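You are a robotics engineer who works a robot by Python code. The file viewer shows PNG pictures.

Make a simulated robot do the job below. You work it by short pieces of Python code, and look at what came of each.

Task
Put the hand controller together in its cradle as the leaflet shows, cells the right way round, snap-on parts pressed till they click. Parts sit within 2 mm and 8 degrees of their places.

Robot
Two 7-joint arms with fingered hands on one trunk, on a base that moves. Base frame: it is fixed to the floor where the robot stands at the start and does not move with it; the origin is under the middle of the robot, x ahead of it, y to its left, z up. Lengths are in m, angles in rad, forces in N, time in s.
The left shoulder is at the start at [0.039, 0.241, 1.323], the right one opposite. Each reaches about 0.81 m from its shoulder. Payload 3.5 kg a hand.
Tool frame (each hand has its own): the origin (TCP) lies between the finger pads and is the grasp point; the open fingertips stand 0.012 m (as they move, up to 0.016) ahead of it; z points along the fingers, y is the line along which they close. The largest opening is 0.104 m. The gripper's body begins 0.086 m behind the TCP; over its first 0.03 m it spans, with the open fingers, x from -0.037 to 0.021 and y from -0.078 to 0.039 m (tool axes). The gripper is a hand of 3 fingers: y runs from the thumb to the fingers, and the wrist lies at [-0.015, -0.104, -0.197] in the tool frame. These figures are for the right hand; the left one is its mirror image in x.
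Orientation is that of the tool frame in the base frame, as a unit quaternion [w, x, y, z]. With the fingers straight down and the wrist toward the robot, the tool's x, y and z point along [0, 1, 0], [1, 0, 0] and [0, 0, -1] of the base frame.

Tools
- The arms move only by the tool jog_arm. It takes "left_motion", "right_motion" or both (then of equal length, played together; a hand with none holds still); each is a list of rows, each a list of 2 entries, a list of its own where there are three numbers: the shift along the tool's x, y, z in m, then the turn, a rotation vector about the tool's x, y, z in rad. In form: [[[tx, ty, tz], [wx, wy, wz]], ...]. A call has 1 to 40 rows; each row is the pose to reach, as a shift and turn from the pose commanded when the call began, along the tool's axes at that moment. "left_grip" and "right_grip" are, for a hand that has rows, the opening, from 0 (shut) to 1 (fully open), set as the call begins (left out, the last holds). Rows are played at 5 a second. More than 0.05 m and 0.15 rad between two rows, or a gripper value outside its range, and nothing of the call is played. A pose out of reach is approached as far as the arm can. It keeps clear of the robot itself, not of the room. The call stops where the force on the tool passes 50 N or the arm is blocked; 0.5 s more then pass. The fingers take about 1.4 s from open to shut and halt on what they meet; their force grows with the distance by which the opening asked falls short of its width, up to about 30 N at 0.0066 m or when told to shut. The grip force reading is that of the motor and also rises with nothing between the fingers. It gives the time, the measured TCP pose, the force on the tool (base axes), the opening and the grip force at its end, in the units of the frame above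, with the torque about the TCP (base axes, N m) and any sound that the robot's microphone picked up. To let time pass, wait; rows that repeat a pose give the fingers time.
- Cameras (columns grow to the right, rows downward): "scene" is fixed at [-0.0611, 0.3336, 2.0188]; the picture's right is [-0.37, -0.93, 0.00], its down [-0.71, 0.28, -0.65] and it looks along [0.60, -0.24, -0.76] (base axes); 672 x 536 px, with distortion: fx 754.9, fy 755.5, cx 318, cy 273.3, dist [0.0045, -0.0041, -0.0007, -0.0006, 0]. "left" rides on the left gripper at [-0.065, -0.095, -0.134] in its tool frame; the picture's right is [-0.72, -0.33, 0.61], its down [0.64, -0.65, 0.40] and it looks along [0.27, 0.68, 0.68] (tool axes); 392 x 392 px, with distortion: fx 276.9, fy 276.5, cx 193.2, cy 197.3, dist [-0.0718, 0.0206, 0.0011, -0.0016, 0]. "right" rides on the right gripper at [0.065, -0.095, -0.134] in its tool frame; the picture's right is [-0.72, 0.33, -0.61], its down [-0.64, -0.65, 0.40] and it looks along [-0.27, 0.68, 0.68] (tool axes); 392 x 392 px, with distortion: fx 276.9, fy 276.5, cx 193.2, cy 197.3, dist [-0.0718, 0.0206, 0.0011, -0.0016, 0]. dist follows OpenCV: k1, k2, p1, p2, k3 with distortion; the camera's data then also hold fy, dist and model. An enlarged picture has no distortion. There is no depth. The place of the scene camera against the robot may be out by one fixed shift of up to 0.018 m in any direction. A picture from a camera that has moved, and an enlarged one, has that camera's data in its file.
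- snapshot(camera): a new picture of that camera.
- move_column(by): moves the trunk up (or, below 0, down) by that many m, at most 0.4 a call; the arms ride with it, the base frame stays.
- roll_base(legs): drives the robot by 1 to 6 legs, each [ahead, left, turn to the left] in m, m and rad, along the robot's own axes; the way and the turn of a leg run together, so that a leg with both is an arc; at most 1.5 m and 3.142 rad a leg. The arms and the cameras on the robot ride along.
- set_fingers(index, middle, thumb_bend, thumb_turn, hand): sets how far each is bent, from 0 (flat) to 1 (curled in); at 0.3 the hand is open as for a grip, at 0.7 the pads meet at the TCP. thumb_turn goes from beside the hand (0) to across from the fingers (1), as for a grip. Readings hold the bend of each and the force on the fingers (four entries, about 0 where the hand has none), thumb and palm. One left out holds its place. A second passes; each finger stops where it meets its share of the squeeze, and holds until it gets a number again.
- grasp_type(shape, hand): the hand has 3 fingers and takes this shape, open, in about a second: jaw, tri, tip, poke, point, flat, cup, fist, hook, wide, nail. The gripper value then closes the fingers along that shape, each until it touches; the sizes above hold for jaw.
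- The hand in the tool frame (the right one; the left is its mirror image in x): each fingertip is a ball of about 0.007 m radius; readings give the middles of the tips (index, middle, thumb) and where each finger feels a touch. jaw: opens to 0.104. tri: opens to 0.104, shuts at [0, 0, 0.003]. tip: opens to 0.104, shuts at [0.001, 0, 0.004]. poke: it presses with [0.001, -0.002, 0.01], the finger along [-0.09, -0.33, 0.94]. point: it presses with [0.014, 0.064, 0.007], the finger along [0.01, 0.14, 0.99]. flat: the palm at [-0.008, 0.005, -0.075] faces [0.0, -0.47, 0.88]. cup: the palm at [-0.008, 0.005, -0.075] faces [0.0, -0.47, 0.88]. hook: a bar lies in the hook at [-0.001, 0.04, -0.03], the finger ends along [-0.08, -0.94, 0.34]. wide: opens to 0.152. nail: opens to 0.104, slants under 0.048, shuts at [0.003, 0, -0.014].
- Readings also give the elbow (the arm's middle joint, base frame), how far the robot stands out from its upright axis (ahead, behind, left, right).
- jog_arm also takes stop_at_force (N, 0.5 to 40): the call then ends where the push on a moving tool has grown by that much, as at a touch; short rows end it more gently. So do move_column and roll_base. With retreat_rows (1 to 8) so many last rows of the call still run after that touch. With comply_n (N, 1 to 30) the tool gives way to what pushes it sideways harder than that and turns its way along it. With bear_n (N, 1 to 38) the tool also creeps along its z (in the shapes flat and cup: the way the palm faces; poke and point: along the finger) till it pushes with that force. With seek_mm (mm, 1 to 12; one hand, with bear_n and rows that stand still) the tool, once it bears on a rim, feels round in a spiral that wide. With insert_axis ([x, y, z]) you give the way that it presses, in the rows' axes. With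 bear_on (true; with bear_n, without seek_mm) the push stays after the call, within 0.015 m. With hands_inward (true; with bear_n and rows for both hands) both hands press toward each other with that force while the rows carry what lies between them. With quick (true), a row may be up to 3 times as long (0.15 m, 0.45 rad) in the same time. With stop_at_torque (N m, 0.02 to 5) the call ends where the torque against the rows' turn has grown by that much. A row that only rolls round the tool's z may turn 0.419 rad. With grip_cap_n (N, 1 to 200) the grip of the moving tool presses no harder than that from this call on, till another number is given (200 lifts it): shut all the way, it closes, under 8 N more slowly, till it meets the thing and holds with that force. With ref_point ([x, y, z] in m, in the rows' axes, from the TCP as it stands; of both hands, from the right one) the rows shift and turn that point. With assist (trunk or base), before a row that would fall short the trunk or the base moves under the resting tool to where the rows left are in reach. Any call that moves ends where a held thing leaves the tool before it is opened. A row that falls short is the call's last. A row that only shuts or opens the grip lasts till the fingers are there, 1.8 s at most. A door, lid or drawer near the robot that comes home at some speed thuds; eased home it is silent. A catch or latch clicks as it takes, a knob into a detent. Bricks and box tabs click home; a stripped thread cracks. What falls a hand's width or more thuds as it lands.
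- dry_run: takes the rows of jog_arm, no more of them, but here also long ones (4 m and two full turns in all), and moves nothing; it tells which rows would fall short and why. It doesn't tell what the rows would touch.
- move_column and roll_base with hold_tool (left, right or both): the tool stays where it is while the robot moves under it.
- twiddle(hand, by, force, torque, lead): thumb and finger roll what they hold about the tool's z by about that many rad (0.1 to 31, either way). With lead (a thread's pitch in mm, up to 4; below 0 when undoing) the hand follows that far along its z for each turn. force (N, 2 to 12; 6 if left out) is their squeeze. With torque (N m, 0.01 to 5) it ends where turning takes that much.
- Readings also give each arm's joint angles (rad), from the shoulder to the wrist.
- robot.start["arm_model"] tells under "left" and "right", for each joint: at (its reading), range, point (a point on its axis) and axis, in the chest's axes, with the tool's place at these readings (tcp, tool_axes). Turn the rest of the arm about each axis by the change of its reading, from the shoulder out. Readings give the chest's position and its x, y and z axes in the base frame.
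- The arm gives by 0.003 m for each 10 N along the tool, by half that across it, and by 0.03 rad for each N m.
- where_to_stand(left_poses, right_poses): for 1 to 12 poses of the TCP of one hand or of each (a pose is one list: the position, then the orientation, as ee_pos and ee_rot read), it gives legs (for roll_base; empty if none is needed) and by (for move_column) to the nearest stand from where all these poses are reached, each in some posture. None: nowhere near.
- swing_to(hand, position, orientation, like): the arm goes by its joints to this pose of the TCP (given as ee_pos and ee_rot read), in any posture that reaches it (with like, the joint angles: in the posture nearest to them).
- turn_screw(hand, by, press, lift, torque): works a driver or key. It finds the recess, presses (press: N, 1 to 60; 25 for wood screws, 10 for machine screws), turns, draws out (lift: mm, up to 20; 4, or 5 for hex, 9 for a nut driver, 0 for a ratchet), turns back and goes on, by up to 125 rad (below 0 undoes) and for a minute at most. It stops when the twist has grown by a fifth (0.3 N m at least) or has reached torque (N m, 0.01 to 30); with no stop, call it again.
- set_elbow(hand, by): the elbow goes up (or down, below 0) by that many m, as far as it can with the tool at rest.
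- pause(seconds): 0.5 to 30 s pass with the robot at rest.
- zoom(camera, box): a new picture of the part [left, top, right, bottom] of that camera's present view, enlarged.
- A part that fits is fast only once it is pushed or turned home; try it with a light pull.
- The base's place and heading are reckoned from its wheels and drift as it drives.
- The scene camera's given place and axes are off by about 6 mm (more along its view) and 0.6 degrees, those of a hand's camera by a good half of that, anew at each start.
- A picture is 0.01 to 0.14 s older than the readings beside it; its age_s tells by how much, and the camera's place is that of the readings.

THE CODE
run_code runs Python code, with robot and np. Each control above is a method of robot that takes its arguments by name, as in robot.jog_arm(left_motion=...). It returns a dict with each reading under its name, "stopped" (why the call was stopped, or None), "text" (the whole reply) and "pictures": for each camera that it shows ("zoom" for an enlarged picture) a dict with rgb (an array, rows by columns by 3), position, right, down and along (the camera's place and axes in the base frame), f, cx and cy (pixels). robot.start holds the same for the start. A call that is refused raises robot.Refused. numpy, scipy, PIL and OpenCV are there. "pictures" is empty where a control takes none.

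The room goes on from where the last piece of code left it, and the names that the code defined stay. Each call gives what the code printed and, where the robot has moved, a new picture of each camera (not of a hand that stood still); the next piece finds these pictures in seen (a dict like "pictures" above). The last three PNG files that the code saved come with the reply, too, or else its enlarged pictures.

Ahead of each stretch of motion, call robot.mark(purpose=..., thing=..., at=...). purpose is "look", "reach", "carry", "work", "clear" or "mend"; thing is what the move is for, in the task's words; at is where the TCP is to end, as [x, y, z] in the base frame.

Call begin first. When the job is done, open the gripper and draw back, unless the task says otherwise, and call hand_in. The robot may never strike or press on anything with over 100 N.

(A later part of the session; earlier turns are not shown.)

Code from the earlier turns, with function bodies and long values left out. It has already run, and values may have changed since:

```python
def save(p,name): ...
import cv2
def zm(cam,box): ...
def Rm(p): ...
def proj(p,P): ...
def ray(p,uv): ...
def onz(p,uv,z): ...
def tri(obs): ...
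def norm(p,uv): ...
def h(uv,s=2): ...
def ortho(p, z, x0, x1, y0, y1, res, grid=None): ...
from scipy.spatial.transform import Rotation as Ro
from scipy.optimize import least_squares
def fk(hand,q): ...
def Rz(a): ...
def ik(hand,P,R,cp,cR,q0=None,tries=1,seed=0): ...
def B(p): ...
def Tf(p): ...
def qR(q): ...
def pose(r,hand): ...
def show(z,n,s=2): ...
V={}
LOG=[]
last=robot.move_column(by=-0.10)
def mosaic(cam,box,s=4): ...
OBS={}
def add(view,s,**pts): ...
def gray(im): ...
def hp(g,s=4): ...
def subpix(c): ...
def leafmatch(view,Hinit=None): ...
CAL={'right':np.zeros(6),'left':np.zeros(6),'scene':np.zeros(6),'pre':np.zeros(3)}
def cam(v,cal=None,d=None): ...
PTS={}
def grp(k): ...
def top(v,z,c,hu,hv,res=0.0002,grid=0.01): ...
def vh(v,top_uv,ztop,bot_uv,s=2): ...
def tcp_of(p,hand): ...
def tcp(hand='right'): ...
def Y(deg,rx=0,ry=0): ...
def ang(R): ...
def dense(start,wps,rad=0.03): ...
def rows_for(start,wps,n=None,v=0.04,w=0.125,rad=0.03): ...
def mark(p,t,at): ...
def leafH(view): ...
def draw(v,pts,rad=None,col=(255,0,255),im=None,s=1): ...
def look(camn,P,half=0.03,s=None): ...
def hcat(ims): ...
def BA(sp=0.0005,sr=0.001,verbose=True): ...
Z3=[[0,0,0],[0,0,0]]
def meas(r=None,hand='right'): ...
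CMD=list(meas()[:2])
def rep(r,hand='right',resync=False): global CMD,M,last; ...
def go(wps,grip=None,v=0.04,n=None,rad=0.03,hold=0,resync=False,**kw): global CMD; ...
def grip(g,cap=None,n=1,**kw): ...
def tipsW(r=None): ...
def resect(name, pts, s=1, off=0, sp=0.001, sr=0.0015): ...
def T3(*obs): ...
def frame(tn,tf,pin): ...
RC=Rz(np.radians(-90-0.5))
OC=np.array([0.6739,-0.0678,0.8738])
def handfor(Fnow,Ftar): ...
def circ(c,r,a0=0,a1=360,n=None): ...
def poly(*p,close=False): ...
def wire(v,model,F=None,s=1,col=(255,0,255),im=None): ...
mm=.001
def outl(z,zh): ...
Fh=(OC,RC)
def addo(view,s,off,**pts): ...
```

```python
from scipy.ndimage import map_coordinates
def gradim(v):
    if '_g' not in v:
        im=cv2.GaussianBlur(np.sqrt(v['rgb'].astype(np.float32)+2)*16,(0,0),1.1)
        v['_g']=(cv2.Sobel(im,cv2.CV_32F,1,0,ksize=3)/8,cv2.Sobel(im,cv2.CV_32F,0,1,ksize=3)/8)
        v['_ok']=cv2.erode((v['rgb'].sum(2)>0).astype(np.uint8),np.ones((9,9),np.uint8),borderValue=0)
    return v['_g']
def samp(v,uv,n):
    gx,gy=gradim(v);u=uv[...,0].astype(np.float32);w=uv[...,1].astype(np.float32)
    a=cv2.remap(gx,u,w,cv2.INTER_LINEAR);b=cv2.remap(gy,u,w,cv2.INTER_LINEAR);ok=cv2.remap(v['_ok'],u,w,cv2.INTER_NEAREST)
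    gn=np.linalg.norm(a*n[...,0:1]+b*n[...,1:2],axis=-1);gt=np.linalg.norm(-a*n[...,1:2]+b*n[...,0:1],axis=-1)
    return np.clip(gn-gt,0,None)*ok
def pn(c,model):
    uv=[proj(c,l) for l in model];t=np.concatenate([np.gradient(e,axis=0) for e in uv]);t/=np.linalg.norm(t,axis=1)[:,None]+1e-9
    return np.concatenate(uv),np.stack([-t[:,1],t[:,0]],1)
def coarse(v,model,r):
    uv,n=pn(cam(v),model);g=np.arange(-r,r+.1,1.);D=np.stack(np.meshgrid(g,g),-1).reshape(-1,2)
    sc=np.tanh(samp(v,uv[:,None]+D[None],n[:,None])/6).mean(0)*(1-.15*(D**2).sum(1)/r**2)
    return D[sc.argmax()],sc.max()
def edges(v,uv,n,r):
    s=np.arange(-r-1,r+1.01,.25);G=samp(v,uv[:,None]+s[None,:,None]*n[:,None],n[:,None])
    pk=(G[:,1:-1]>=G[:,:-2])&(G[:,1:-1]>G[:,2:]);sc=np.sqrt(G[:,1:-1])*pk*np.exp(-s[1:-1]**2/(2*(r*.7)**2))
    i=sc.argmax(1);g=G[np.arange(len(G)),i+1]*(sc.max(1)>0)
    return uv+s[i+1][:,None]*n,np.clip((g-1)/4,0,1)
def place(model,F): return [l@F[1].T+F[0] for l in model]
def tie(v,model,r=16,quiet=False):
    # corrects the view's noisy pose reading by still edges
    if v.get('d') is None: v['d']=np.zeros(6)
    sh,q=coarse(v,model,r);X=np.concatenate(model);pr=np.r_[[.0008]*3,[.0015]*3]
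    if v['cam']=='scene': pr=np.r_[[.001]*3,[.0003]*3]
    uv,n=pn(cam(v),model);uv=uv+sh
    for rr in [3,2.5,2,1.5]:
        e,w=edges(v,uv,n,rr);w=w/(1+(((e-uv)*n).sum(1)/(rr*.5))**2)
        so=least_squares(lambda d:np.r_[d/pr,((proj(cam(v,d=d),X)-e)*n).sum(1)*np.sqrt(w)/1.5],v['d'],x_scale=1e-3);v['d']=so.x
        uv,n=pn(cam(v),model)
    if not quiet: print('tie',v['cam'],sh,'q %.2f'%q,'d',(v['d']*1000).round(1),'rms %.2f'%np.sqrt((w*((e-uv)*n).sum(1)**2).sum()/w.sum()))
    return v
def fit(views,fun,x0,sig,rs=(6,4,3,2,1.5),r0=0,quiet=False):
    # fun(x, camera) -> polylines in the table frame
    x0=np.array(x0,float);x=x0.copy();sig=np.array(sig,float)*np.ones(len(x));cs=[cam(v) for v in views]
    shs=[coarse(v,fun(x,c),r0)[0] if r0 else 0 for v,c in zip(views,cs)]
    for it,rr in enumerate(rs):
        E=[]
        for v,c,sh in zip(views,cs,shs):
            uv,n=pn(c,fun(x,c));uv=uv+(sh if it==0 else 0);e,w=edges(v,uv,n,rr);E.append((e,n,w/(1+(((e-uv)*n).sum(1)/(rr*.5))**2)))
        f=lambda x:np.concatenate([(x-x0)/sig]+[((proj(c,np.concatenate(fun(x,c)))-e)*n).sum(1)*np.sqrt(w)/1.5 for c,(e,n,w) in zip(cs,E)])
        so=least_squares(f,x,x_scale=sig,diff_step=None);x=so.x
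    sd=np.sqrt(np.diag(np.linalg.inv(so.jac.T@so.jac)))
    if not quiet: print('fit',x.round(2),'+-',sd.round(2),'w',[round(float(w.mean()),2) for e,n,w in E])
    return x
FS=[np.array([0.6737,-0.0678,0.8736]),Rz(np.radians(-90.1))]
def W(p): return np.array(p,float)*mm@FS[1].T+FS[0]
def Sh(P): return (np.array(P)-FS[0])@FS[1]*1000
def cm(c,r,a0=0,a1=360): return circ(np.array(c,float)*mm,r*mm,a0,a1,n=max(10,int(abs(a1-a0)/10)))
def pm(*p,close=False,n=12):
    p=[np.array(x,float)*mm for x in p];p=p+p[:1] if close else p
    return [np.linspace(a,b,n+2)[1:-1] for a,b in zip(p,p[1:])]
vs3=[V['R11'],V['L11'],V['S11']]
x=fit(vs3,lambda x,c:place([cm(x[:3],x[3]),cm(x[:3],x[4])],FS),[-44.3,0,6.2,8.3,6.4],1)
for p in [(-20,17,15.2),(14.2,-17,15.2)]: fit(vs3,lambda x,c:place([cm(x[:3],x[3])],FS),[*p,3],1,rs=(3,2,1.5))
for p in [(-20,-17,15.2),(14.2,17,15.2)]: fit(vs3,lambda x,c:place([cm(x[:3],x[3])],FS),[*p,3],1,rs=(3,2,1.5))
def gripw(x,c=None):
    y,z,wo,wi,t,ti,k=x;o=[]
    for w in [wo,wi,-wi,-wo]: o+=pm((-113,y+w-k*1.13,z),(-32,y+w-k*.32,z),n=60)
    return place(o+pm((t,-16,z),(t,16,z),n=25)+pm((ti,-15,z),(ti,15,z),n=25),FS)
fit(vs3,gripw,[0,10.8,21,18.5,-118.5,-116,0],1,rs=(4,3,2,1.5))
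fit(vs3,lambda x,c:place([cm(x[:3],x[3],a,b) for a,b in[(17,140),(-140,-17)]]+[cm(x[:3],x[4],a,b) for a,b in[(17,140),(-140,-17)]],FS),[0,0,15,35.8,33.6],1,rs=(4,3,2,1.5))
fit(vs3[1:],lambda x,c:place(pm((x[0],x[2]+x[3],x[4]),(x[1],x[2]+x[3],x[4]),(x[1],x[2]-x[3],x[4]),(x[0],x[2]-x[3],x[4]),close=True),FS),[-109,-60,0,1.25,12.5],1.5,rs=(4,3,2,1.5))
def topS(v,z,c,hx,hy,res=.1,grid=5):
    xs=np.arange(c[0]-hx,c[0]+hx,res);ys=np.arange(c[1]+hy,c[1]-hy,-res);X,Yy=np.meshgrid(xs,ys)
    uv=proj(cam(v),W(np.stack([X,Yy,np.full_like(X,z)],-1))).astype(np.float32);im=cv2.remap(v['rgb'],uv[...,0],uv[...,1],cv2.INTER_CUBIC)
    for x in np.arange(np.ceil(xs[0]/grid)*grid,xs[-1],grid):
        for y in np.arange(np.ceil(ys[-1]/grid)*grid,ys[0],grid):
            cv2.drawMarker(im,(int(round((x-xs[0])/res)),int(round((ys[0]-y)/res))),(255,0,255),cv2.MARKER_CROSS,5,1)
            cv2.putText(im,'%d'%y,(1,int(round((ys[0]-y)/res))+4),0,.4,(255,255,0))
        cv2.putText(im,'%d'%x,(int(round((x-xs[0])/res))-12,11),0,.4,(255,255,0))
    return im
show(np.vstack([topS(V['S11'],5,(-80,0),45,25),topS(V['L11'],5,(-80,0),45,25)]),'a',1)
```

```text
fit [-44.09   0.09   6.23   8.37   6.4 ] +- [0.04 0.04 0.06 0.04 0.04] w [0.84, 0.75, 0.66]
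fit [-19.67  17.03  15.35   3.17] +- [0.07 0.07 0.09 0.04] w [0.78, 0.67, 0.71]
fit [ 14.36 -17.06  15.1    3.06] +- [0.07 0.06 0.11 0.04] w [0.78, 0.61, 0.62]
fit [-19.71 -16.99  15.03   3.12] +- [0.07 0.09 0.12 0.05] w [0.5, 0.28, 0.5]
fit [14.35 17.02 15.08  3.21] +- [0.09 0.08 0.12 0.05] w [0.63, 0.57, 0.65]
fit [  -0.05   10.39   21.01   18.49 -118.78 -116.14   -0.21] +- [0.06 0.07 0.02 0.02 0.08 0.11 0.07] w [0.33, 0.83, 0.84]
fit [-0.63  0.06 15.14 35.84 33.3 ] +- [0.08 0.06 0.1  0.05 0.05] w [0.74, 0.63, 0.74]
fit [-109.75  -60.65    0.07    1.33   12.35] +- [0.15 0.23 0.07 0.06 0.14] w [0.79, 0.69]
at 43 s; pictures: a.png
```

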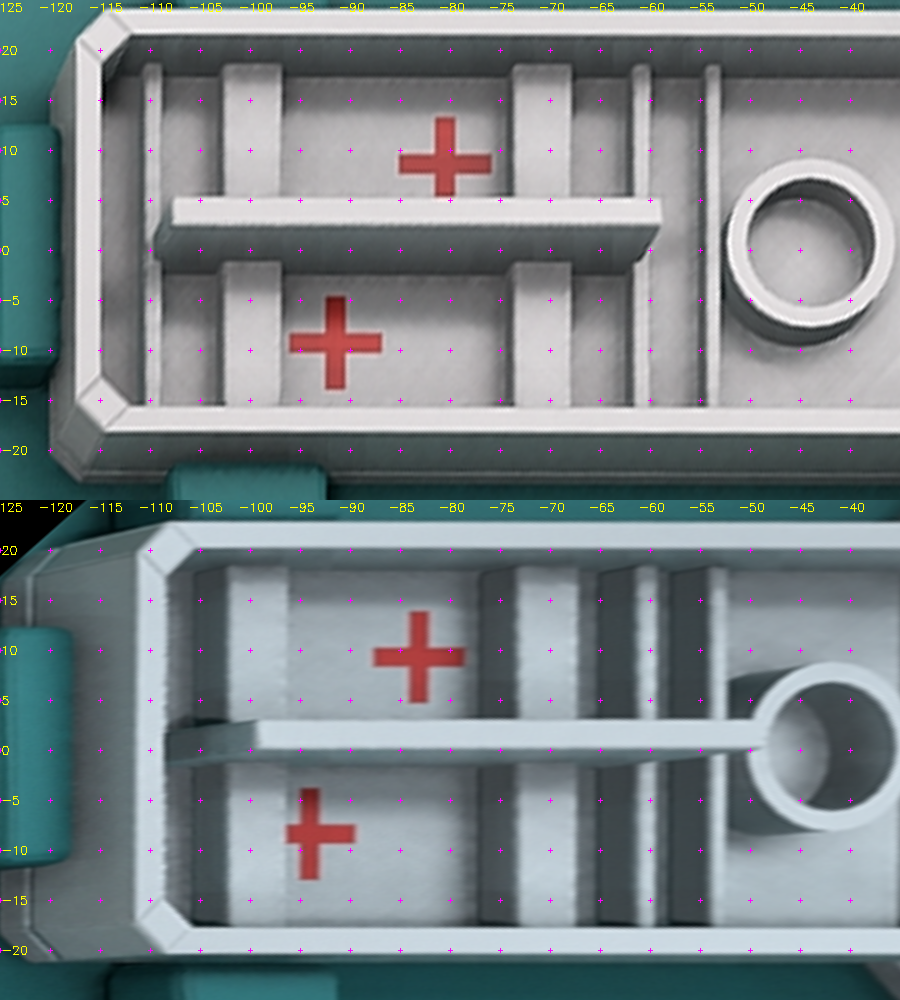

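```python
def shellm(parts='all'):
    o=[]
    for w in [21,18.5,-18.5,-21]: o+=pm((-113,w+.2,10.4),(-32,w,10.4),n=50)
    o+=pm((-118.8,-16,10.4),(-118.8,16,10.4),n=22)+pm((-116.15,-15,10.4),(-116.15,15,10.4),n=22)
    o+=[cm((-.6,0,15.1),r,a,b) for r in (35.84,33.3) for a,b in[(17,80),(80,140),(-80,-17),(-140,-80)]]*2
    o+=[cm((-44.1,0.05,6.2),8.37)]
    if parts=='all':
        o+=[cm((-44.1,0.05,6.2),6.4),cm((-19.7,17,15.2),3.1),cm((14.35,-17,15.1),3.1)]
        o+=pm((-109.75,1.5,12.4),(-60.65,1.45,12.4),n=25)+pm((-109.75,-1.15,12.4),(-60.65,-1.2,12.4),n=25)
    return place(o,FS)
ZF=865.6
def sil(c,r,z0,z1,cv,n=10):
    # the two upright outline edges of a cylinder (table frame, m)
    d=np.array(cv['position'][:2])-np.array(c[:2]);d/=np.linalg.norm(d);t=np.array([-d[1],d[0]])
    return [np.linspace([*(c[:2]+s*r*t),z0],[*(c[:2]+s*r*t),z1],n) for s in (1,-1)]
def azi(c,cv): d=np.array(cv['position'][:2])-np.array(c[:2]);return np.degrees(np.arctan2(d[1],d[0]))
def cyl(c,r,z0,z1,cv,top=True,bot=True,span=75):
    c=np.array(c[:2])*mm;a=azi(c,cv);o=[]
    if top: o.append(circ([*c,z1*mm],r*mm,n=36))
    if bot: o.append(circ([*c,z0*mm],r*mm,a-span,a+span,n=16))
    return o+sil(c,r*mm,z0*mm,z1*mm,cv)
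motorm=lambda x,c:cyl(x[:2],x[4],x[2],x[3],c,top=False)+[circ([x[0]*mm,x[1]*mm,x[3]*mm],x[4]*mm,azi(x[:2]*mm,c)-90,azi(x[:2]*mm,c)+90,n=18)]+cyl(x[:2],x[6],x[3],x[5],c)
vt=[V['C'],V['R1'],V['R2']]
xm=fit(vt,motorm,[655.9,-324,ZF,877.5,6,881.8,4.5],1.5,rs=(4,3,2,1.5))
def crop(v,P,half,models=(),size=420):
    c=cam(v);uv=proj(c,np.array(P));w=half*c['f']/((np.array(P)-c['position'])@c['along']);s=size/(2*w)
    A=np.array([[s,0,size/2-s*uv[0]],[0,s,size/2-s*uv[1]]]);im=cv2.warpAffine(v['rgb'],A,(size,size),flags=cv2.INTER_CUBIC)
    for m_,col in zip(models,[(255,0,255),(0,255,0),(255,255,0)]):
        for l in (m_(c) if callable(m_) else m_):
            e=proj(c,l)*s+A[:,2];cv2.polylines(im,[(e*16).round().astype(np.int32)],False,col,1,cv2.LINE_AA,4)
    return im
a=hcat([crop(v,(.6559,-.324,.874),.014,[lambda c:motorm(xm,c)]) for v in vt])
b=hcat([top(v,.8709,(.6558,-.410),.021,.021,.0001,.005)[:420,:420] for v in vt])
show(np.vstack([a,b]),'a',1)
```

```text
fit [ 656.18 -324.24  863.85  877.      5.56  881.12    4.5 ] +- [0.07 0.06 0.33 0.24 0.06 0.23 0.04] w [0.63, 0.6, 0.69]
at 43 s; pictures: a.png
```

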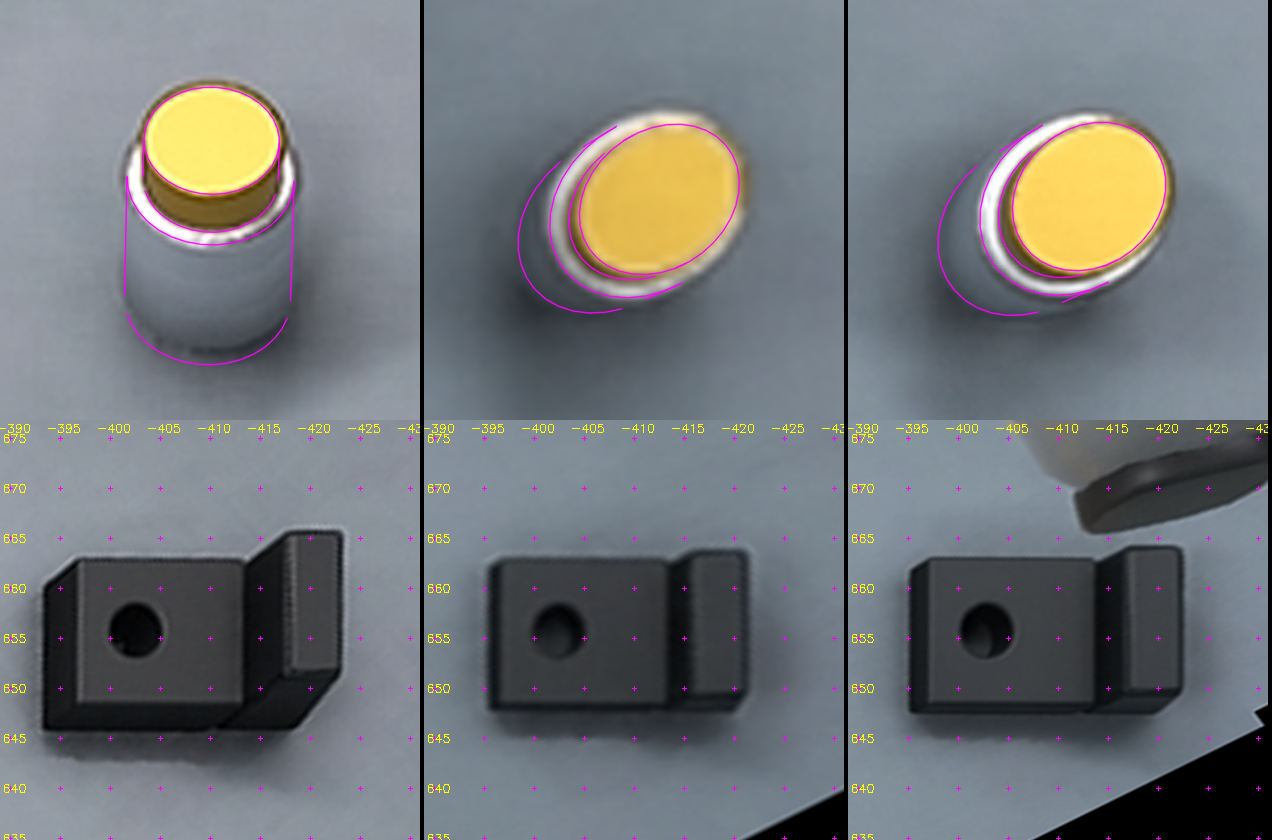

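```python
def rep(r,hand='right',resync=False):
    global last,CMD,M
    last=r;LOG.append(r);P,R,al=meas(r,hand);M=(P,R)
    if resync: CMD=[P,R]
    f=lambda a,k=1:np.round(np.array(a,float),k).tolist()
    print('t',r['t'],'meas',f(P*1000),f(ang(R)),'cmd',f(CMD[0]*1000),'F',f(Tf(r.get('right_mean force',r['right_wrist_force']))),'open',r['right_opening'],'grip',r['right_grasp_force'],f(r['right_finger forces']))
    print('   tips',f(np.array(r['right_fingertips'])*1000),'touch',[None if t is None else f(np.array(t)*1000) for t in r.get('right_touch',[])],'q',f(r['right_joint angles'],2))
    std=('t:','left_','right_','trunk tr','robot x','stands out','chest ','left joints','right joints')
    for l in r['text'].split('\n'):
        if not l.startswith(std): print('   >>',l)
    return r
def trim(k=.6):
    CMD[0]=CMD[0]+k*(M[0]-CMD[0]);CMD[1]=CMD[1]@Ro.from_rotvec(k*Ro.from_matrix(CMD[1].T@M[1]).as_rotvec()).as_matrix()
trim()
mark('reach','trigger',(0.6558,-0.417,0.878))
r=rep(robot.grasp_type(shape='tip',hand='right'))
r=go([((0.66,-0.39,0.94),Y(0)),((0.6558,-0.417,0.90),Y(0))],grip=0.28,rad=.04)
V['R12']=mosaic('right',[60,150,280,392],4)
V['L12']=look('left',(0.6558,-0.417,0.885),0.05)
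show(hcat([draw(V['R12'],tipsW(),.007),draw(V['L12'],tipsW(),.007,s=1.5)]),'a',1)
```

```text
t 43.6 meas [684.0, -113.8, 953.7] [-0.2, 0.0, -0.0] cmd [684.4, -115.0, 954.2] F [0.2, -0.1, 0.5] open 0.0984 grip 0.1 [0.0, 0.0, 0.0, 0.0, 0.0, 0.0]
   tips [[0.7, 57.6, 2.9], [-8.7, -2.6, -45.1], [0.3, -58.3, 2.0]] touch [] q [1.4, 0.27, -1.52, 1.91, 0.66, -1.71, 1.65]
t 46.3 meas [655.8, -417.5, 900.7] [-0.1, 0.1, 0.0] cmd [655.8, -417.0, 900.0] F [1.0, 0.2, 0.0] open 0.026 grip 0.1 [0.0, 0.1, 0.0, 0.1, 0.1, 0.0]
   tips [[0.7, 20.7, 4.0], [-8.9, -4.3, -47.0], [-0.9, -22.0, 2.4]] touch [] q [1.22, 1.34, -1.58, 2.32, 0.52, -1.09, 1.36]
at 46 s; pictures: scene, right, a.png
```

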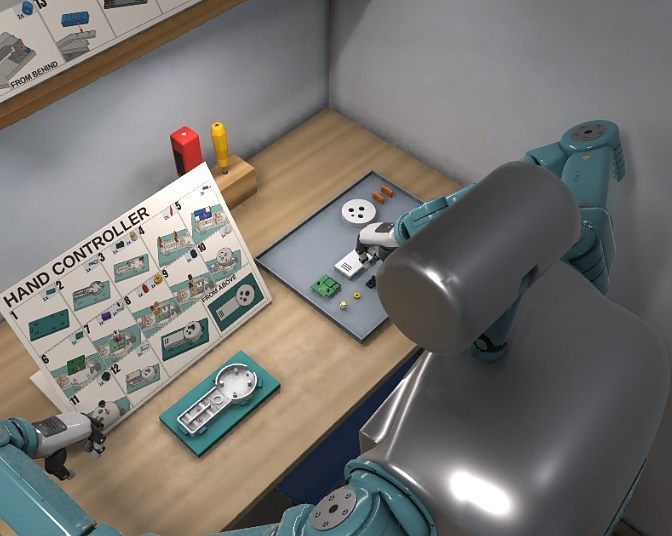

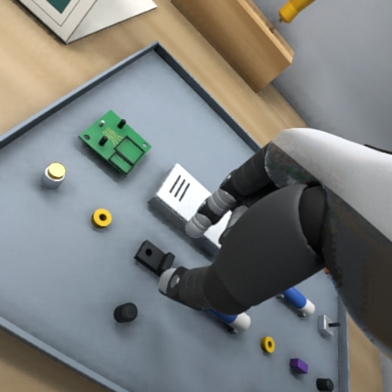

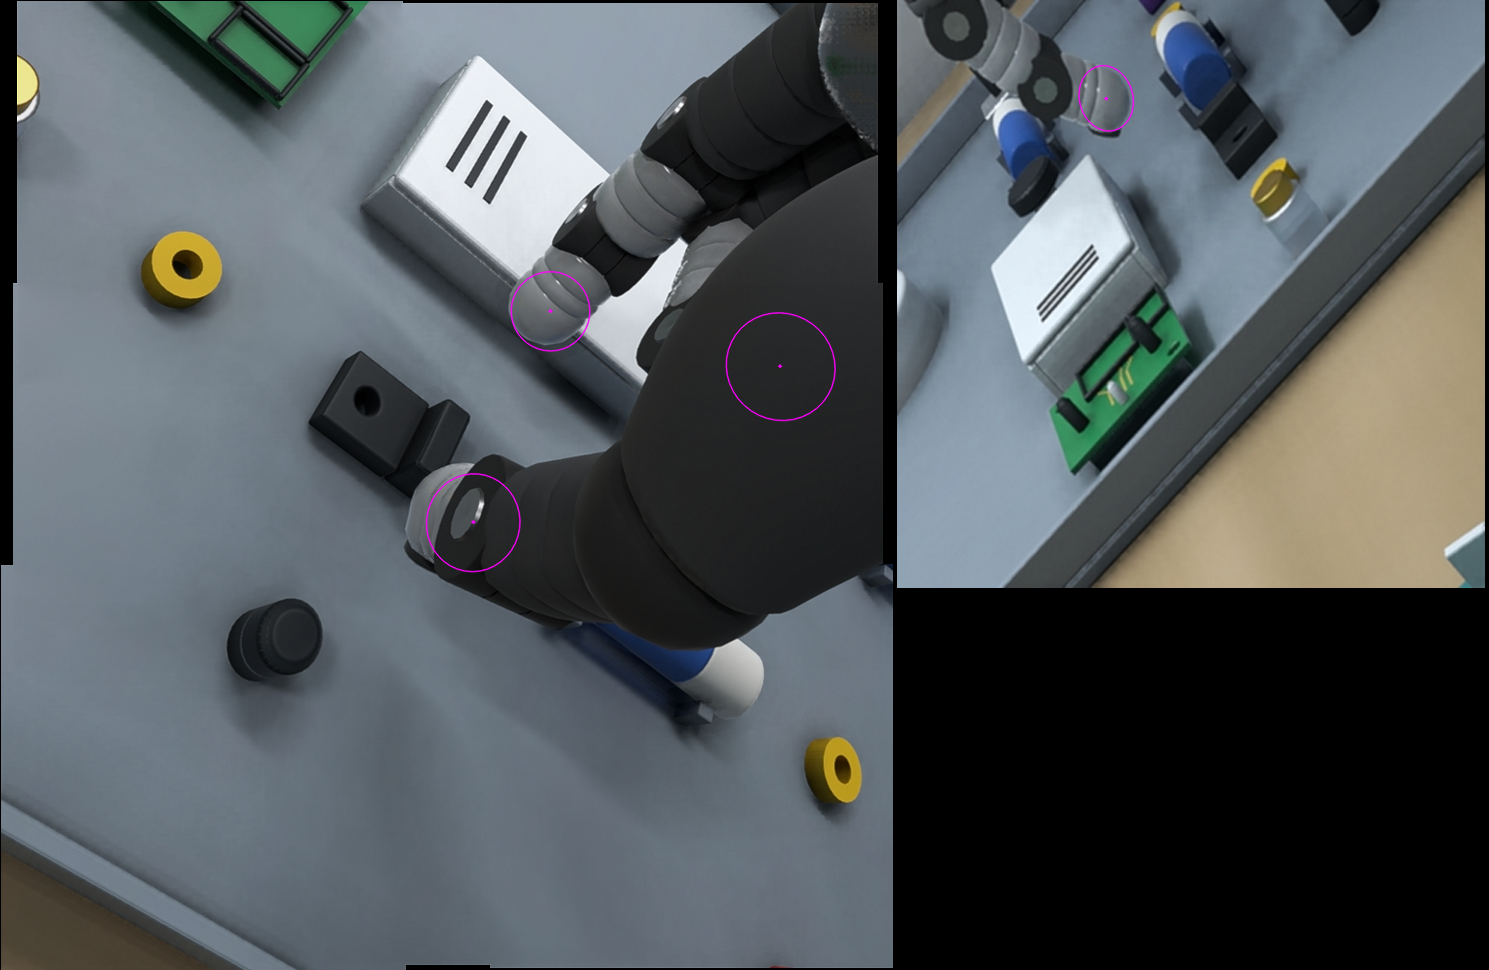

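```python
V['R12b']=mosaic('right',[30,90,190,240],4);V['R12b']['grp']='R12'
add('R12',1,ring1=(187,264),trig=(367,400),ring2=(843,769))
def refine(view,name,ref,half=.008):
    # match a flat feature against a stored view
    P=PTS[name];a=hp(gray(top(V[ref],P[2],P,half,half,.0002,None)));b=hp(gray(top(V[view],P[2],P,half+.003,half+.003,.0002,None)))
    r=subpix(cv2.matchTemplate(b,a,cv2.TM_CCOEFF_NORMED))
    Pr=onz(cam(V[ref]),OBS[name][ref],P[2]);Pn=Pr+[-(r[1]-15)*.0002,-(r[0]-15)*.0002,0];OBS[name][view]=proj(cam(V[view]),Pn);return round(r[2],2)
print([refine('R12b',n,'R2',hf) for n,hf in [('motor',.005),('holeA',.005),('holeB',.005)]])
BA(sp=.0007,sr=.0013,verbose=False);print(CAL['right']*1000,V['R12']['d']*1000,[PTS[n] for n in ['ring1','trig','motor','ring2']],PTS['s_ring'],Tf(last['right_elbow']))
def trigm(x,c=None):
    # hole's u, v, top of plate z, yaw (deg), pitch (deg, block down), roll
    R=Rz(np.radians(x[3]-90))@Ro.from_rotvec(np.radians([x[5],x[4],0])).as_matrix()
    o=[cm((0,0,0),2.65)]+pm((10.7,7.25,0),(-5.9,7.25,0),(-5.9,-7.25,0),(10.7,-7.25,0),n=16)+pm((10.9,7.2,6),(15.7,7.2,6),(15.7,-7.2,6),n=8)
    return place(o,(np.array(x[:3])*mm,R))
xt=fit([V['R12'],V['R2'],V['C']],trigm,[*PTS['trig']*1000,0,0,0],[1,1,1,3,.1,.1],rs=(4,3,2,1.5))
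show(hcat([crop(V[k],xt[:3]*mm+[0,-.005,0],.018,[trigm(xt)]) for k in ['R12','R2','C']]),'a',1)
```

```text
[np.float32(0.55), np.float32(0.78), np.float32(0.85)]
[ 0.0807 -0.6924 -0.0817  2.487  -6.6545  3.6959] [ 0.6464  0.3482 -0.0719  0.8657 -0.1943 -0.8189] [array([ 0.6557, -0.3635,  0.8709]), array([ 0.6557, -0.4026,  0.8712]), array([ 0.6558, -0.324 ,  0.8817]), array([ 0.6538, -0.5313,  0.8722])] [ 0.6738 -0.0234  0.8799] [ 0.4126 -0.6599  1.1795]
fit [ 655.87 -402.89  870.71   -0.63    0.01    0.01] +- [0.08 0.07 0.16 0.32 0.1  0.1 ] w [0.67, 0.78, 0.64]
at 46 s; pictures: a.png
```

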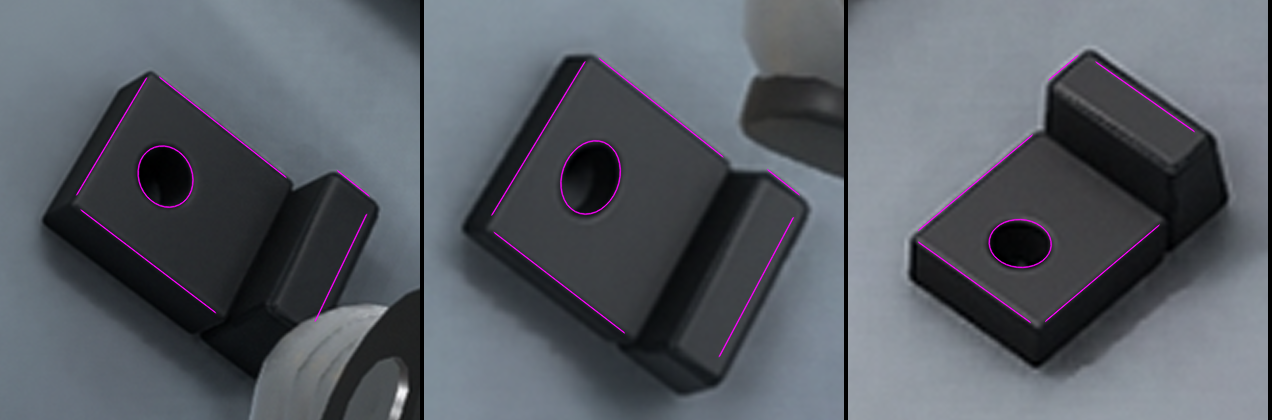

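```python
def trigm(x,c=None):
    R=Rz(np.radians(x[3]-90))@Ro.from_rotvec(np.radians([x[5],x[4],0])).as_matrix()
    o=[cm((0,0,0),2.65)]+pm((10.7,7.25,0),(-5.9,7.25,0),(-5.9,-7.25,0),(10.7,-7.25,0),n=16)+pm((10.9,7.2,6),(16.3,7.2,6),(16.3,-7.2,6),n=8)
    return place(o,(np.array(x[:3])*mm,R))
trim()
r=go([((0.6558,-0.4176,0.8765),Y(-.5,-2))],grip=0.24,v=.008,hold=2)
print(tipsW())
```

```text
t 47.8 meas [655.4, -417.2, 878.2] [-0.2, -1.7, -0.2] cmd [655.8, -417.6, 876.5] F [-0.2, 0.4, -0.0] open 0.024 grip 0.0 [0.1, 0.0, 0.0, 0.1, 0.0, 0.0]
   tips [[-0.5, 19.6, 3.7], [-8.9, -4.3, -47.0], [0.4, -20.5, 3.3]] touch [] q [1.15, 1.32, -1.6, 2.29, 0.38, -1.06, 1.44]
[[ 0.6751 -0.4178  0.8751]
 [ 0.6497 -0.4259  0.9251]
 [ 0.635  -0.4167  0.8743]]
at 48 s; pictures: scene, right
```

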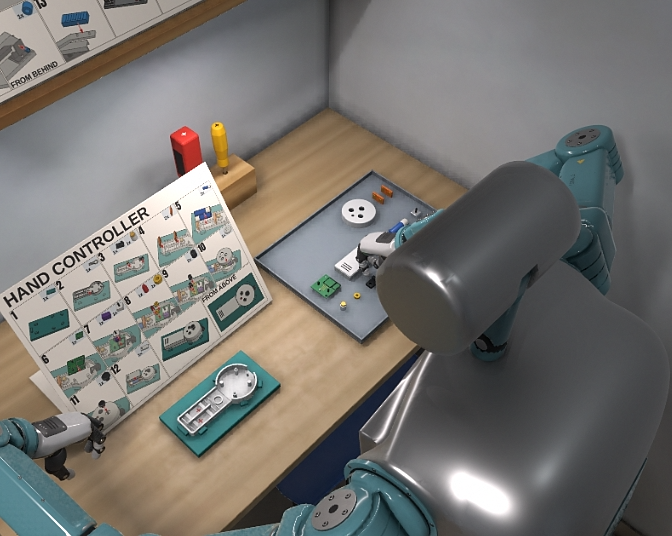

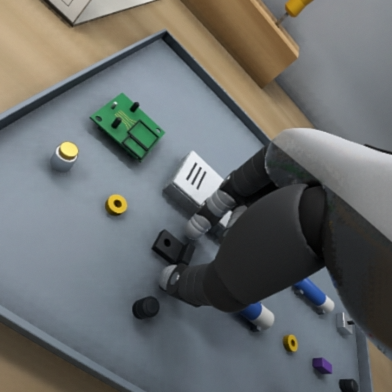

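```python
def bear(F,n=4,g=None,**kw):
    if g is not None: kw['right_grip']=float(g)
    return rep(robot.jog_arm(right_motion=[Z3]*n,bear_n=F,**kw),resync=True)
r=bear(2,4);print(tipsW())
V['R13']=look('right',(0.6558,-0.412,0.873),0.03,6)
V['L13']=look('left',(0.6558,-0.417,0.875),0.04)
show(hcat([draw(V['R13'],tipsW(),.007),draw(V['L13'],tipsW(),.007,s=1.5)]),'a',1)
```

```text
t 49.0 meas [655.7, -417.3, 877.8] [-0.2, -1.8, -0.2] cmd [655.7, -417.3, 877.8] F [-0.0, -0.1, 1.8] open 0.0246 grip 0.0 [0.0, 0.0, 0.0, 0.0, 2.4, 0.0]
   tips [[-0.5, 19.6, 3.7], [-8.9, -4.3, -47.0], [0.4, -20.5, 3.3]] touch [None, None, [3.2, -23.3, 12.2]] q [1.15, 1.32, -1.6, 2.29, 0.38, -1.06, 1.44]
[[ 0.6754 -0.4179  0.8747]
 [ 0.6499 -0.426   0.9247]
 [ 0.6353 -0.4168  0.8739]]
at 49 s; pictures: scene, a.png
```

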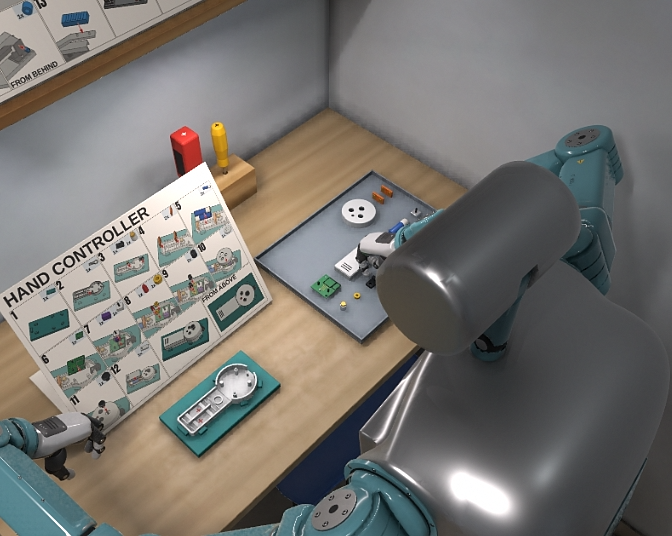

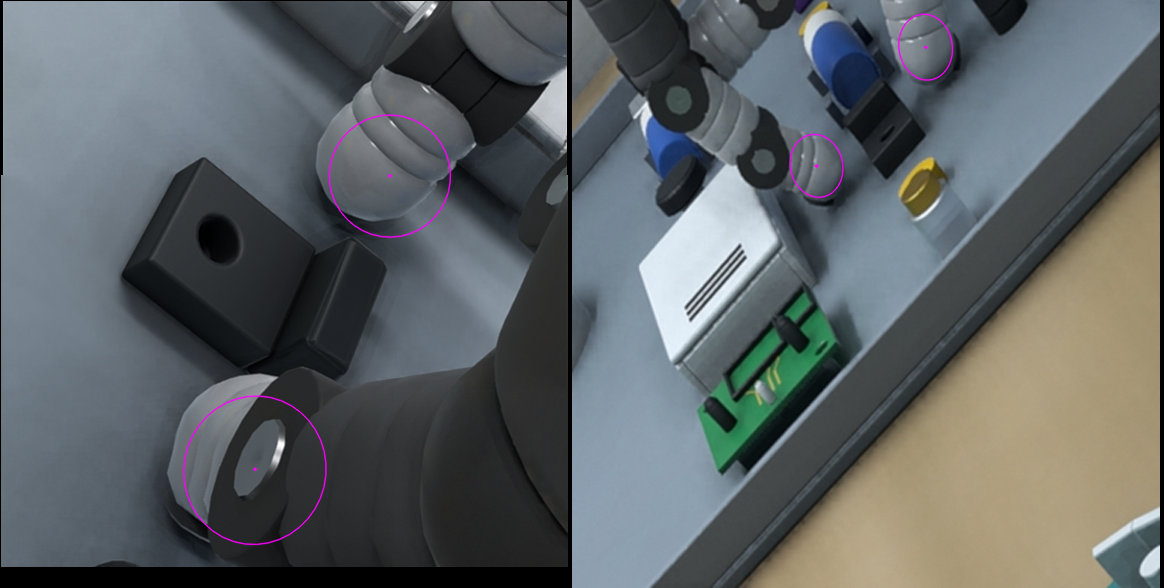

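```python
r=go([(CMD[0]+[0,0,.0002],Y(-.3,-1))],grip=0,n=2,hold=3,grip_cap_n=5)
V['R14']=look('right',(0.6558,-0.412,0.873),0.03,6)
mark('carry','trigger',W((39,0,16)))
G0=[CMD[0].copy(),CMD[1].copy()]
r=go([(CMD[0]+[0,0,.02],CMD[1])],v=.01)
V['R15']=look('right',(0.6558,-0.412,0.893),0.03,6)
show(hcat([V['R14']['rgb'],V['R15']['rgb']]),'a',1)
```

```text
t 50.7 meas [654.9, -416.8, 877.0] [-0.7, -1.2, 0.2] cmd [655.7, -417.3, 878.0] F [-0.8, 0.1, 3.0] open 0.012 grip 5.2 [4.9, 0.1, 0.0, 0.0, 6.6, 0.1]
   tips [[0.8, 10.8, 4.2], [-8.6, -3.7, -51.2], [-0.3, -14.0, 2.9]] touch [[1.2, 5.6, 3.7], None, [1.2, -10.5, 5.0]] q [1.15, 1.32, -1.6, 2.28, 0.39, -1.06, 1.44]
t 52.0 meas [655.8, -418.1, 896.8] [-0.7, -1.3, 0.1] cmd [655.7, -417.3, 898.0] F [-0.5, 0.2, 0.7] open 0.0121 grip 5.3 [4.9, 0.1, 0.0, 0.0, 4.9, 0.0]
   tips [[0.8, 10.8, 4.2], [-8.6, -3.7, -57.0], [-0.3, -14.0, 2.9]] touch [[1.5, 6.3, 3.9], None, [-0.4, -7.7, 2.6]] q [1.18, 1.35, -1.57, 2.32, 0.46, -1.09, 1.4]
at 52 s; pictures: scene, right, a.png
```

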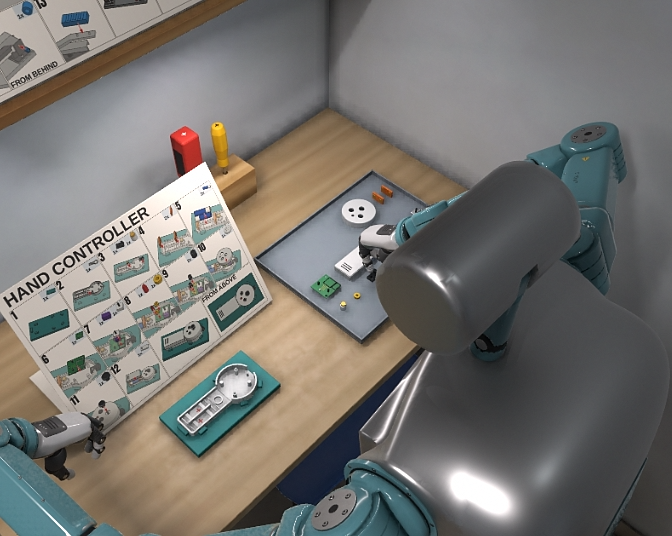

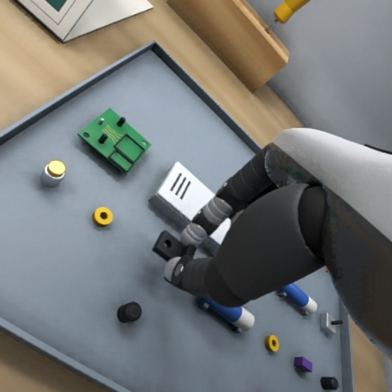

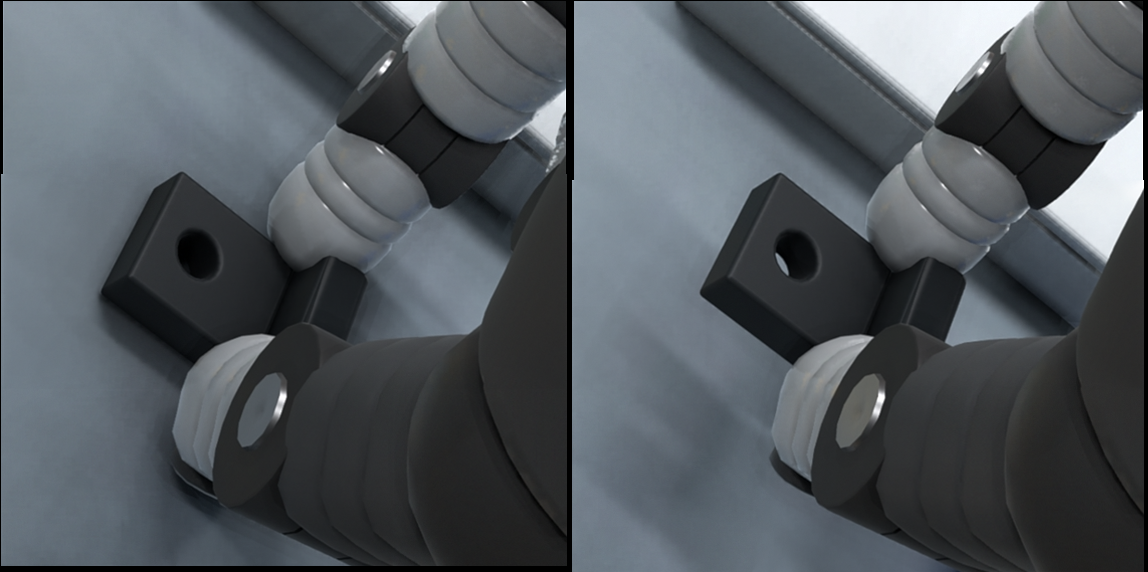

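```python
def inhand(v,P):
    T,R=tcp_of(v,'right');d=v.get('d');P=np.array(P)
    if d is not None:
        c0=cam(v,d=np.zeros(6));c1=cam(v);P=(P-c1['position'])@Rm(c1).T@Rm(c0)+c0['position']
    return R.T@(P-T)
x=fit([V['R14']],trigm,[654.5,-403,870.7,-.6,0,0],[2,2,.05,4,.1,.1],r0=20)
hT=inhand(V['R14'],x[:3]*mm);print(hT*1000,ang(tcp_of(V['R14'],'right')[1]))
Rt=Y(ang(tcp_of(V['R14'],'right')[1])[0]-x[3]-.1,-1.2)
Pt=W((25,0,20))-Rt@hT
r=go([((0.66,-0.38,0.925),Rt),(Pt+[0,0,.025],Rt),(Pt,Rt)],rad=.03)
def views(P,hl=.06,hr=.05):
    L=tie(look('left',P,hl),shellm());Rr=tie(look('right',P,hr,5),shellm());return L,Rr
L,Rr=views(W((5,0,12)),.055,.055)
P0=M[0]+M[1]@hT
x=fit([L,Rr],trigm,[*P0*1000,0,0,0],[2,2,2,4,4,4],r0=14);print(Sh(x[:3]*mm))
pin=place([cm((25,0,11),1.5),cm((25,0,2.5),2)],FS)
show(hcat([crop(v,W((25,0,14)),.03,[trigm(x),pin,shellm()],600) for v in (L,Rr)]),'a',1)
```

```text
fit [ 653.33 -402.68  870.69   -0.47    0.01   -0.02] +- [0.05 0.04 0.05 0.37 0.1  0.1 ] w [0.49]
[12.7139 -0.4547  5.567 ] [-0.64 -1.19  0.14]
t 54.6 meas [674.1, -104.1, 899.3] [-0.3, -1.6, 0.2] cmd [673.9, -105.5, 899.2] F [-0.1, -0.5, 2.8] open 0.0124 grip 5.4 [8.0, 0.0, 0.1, 0.0, 5.3, 0.0]
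   tips [[0.8, 10.8, 4.2], [-8.6, -3.7, -57.0], [-0.3, -14.0, 2.9]] touch [[2.6, 8.8, 6.6], None, [0.1, -9.1, 3.0]] q [1.25, 0.24, -1.56, 1.86, 0.47, -1.68, 1.66]
tie left [ 0. -1.] q 0.79 d [ 0.6  1.   0.5  0.1  1.2 -0.5] rms 0.37
tie right [-6.  3.] q 0.48 d [ 0.9 -0.4 -0.1  0.  -0.4 -0.3] rms 0.54
fit [673.67 -91.45 893.95  -0.46  -0.37  -0.8 ] +- [0.06 0.06 0.08 0.5  0.47 0.54] w [0.57, 0.43]
[23.6487  0.014  20.3466]
at 55 s; pictures: scene, right, a.png
```

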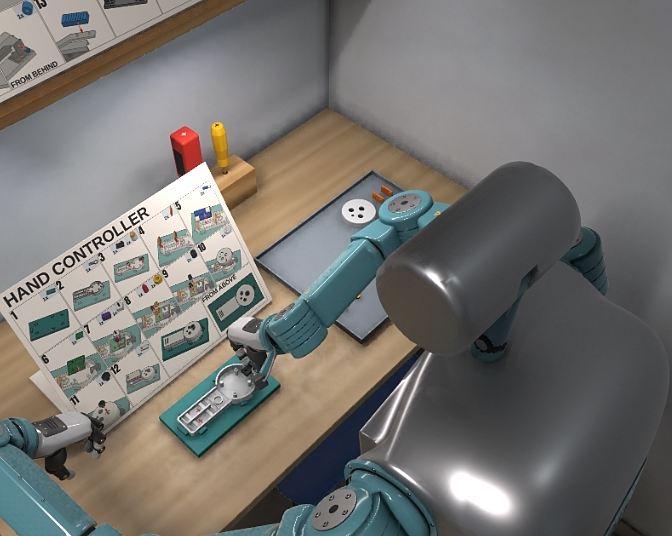

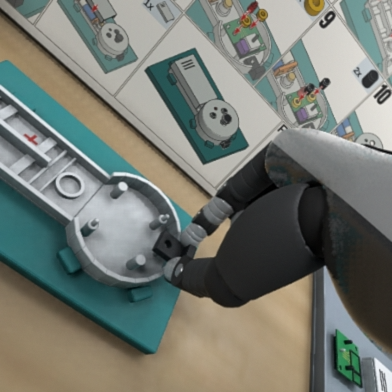

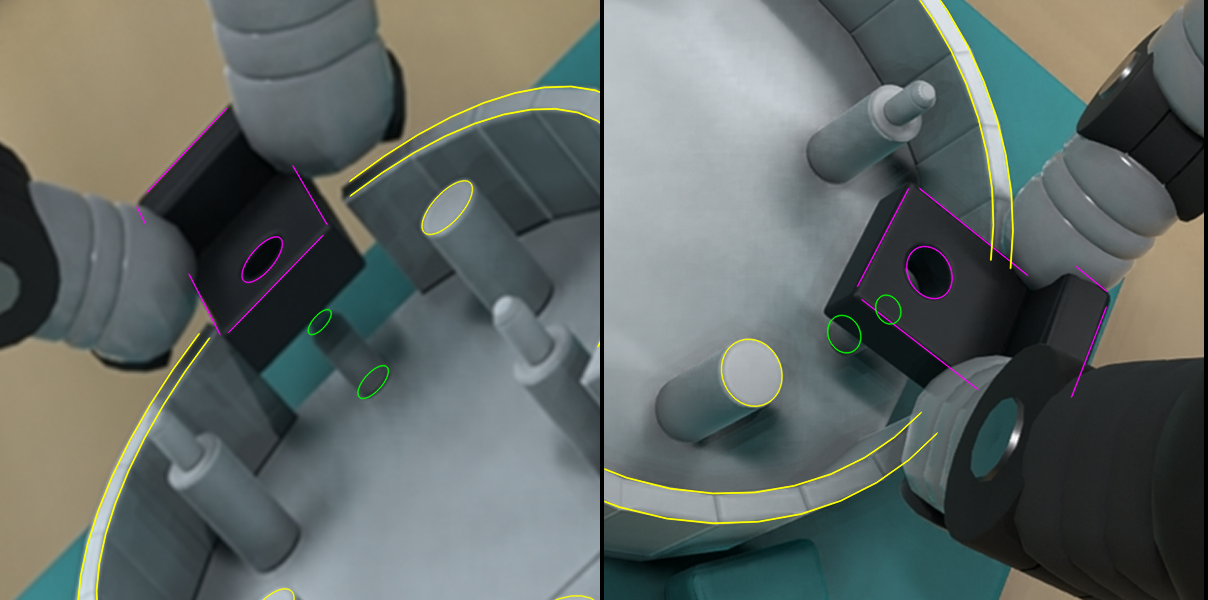

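```python
def dS(d): return FS[1]@np.array(d,float)*mm
r=go([(CMD[0]+dS((0.5,0,1.2)),CMD[1]),(CMD[0]+dS((1.7,0,1.0)),CMD[1]),(CMD[0]+dS((1.7,0,-2.5)),CMD[1])],v=.0012,rad=.0005,hold=2)
def step(fun,x,sig,P,hl=.055,hr=.055,r0=14):
    L,Rr=views(P,hl,hr);x=fit([L,Rr],fun,x,sig,r0=r0);print('  in shell',Sh(x[:3]*mm).round(2));return L,Rr,x
x[:3]+=dS((1.7,0,-2.5))*1000
L,Rr,x=step(trigm,x,[2,2,2,4,4,4],W((5,0,12)))
show(hcat([crop(v,W((25,0,14)),.022,[trigm(x),pin],500) for v in (L,Rr)]),'a',1)
```

```text
t 56.5 meas [675.1, -106.3, 895.7] [-0.3, -1.5, 0.2] cmd [673.9, -107.2, 896.7] F [-0.2, -0.6, 0.8] open 0.0124 grip 5.3 [5.4, 0.0, 0.1, 0.1, 5.5, 0.0]
   tips [[0.8, 10.8, 4.2], [-8.6, -3.7, -57.0], [-0.3, -14.0, 2.9]] touch [[0.6, 6.5, 3.8], None, [0.0, -9.3, 2.6]] q [1.24, 0.25, -1.56, 1.86, 0.46, -1.66, 1.66]
tie left [ 1. -1.] q 0.79 d [ 0.4  0.7  0.6  0.3  1.1 -0. ] rms 0.40
tie right [-2.  0.] q 0.50 d [ 0.6 -0.2 -0.8 -0.3 -0.3 -0.5] rms 0.54
fit [674.23 -93.39 890.33  -0.39  -0.4   -1.03] +- [0.06 0.06 0.08 0.48 0.47 0.51] w [0.6, 0.48]
  in shell [25.59  0.58 16.73]
at 57 s; pictures: scene, right, a.png
```

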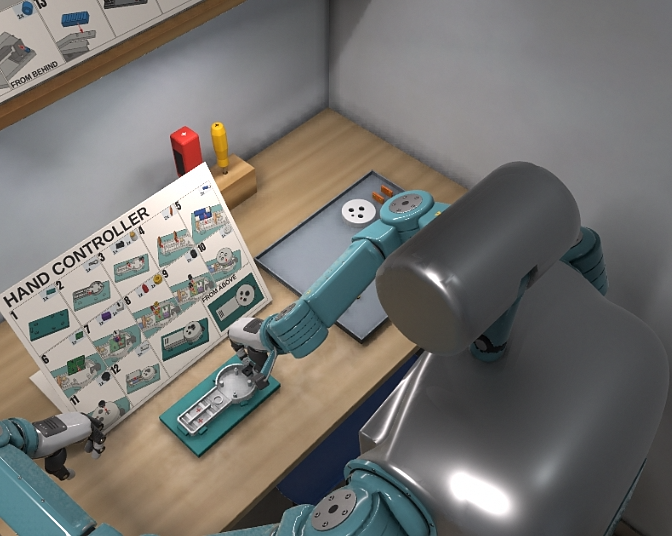

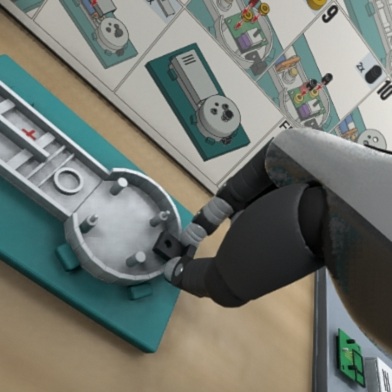

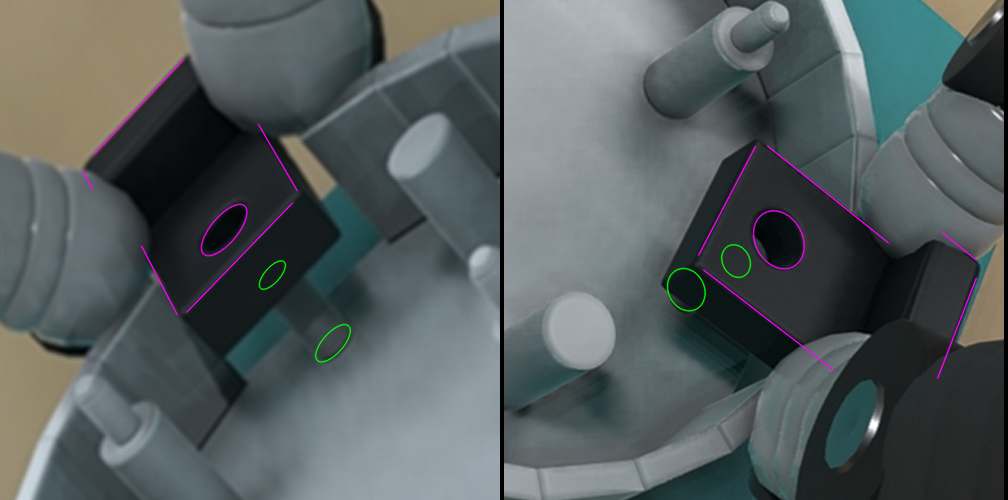

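```python
r=go([(CMD[0]+dS((-0.1,-.6,-2.5)),CMD[1])],v=.001,hold=2)
x[:3]+=dS((0,-.5,-1.8))*1000
L,Rr,x=step(trigm,x,[2,2,2,4,4,4],W((5,0,12)))
show(hcat([crop(v,W((25,0,14)),.022,[trigm(x),pin],400) for v in (L,Rr)]),'a',1)
```

```text
t 58.0 meas [675.2, -106.8, 893.9] [-0.3, -1.6, 0.3] cmd [673.3, -107.1, 894.2] F [-0.3, -1.6, 3.7] open 0.0124 grip 4.8 [6.8, 0.0, 0.0, 0.1, 6.6, 0.0]
   tips [[0.8, 10.8, 4.2], [-8.6, -3.7, -57.0], [-0.3, -14.0, 2.9]] touch [[2.4, 8.6, 5.4], None, [1.1, -9.3, 4.3]] q [1.24, 0.25, -1.57, 1.86, 0.46, -1.66, 1.66]
tie left [ 1. -1.] q 0.78 d [ 0.6  0.9  0.3 -0.4  1.9 -0.1] rms 0.40
tie right [-1. -3.] q 0.49 d [ 0.6 -0.5 -0.9  0.1  1.4  0.3] rms 0.54
fit [674.13 -93.86 888.88  -0.15  -0.37  -1.24] +- [0.06 0.06 0.08 0.52 0.49 0.55] w [0.57, 0.44]
  in shell [26.06  0.47 15.28]
at 58 s; pictures: scene, a.png
```

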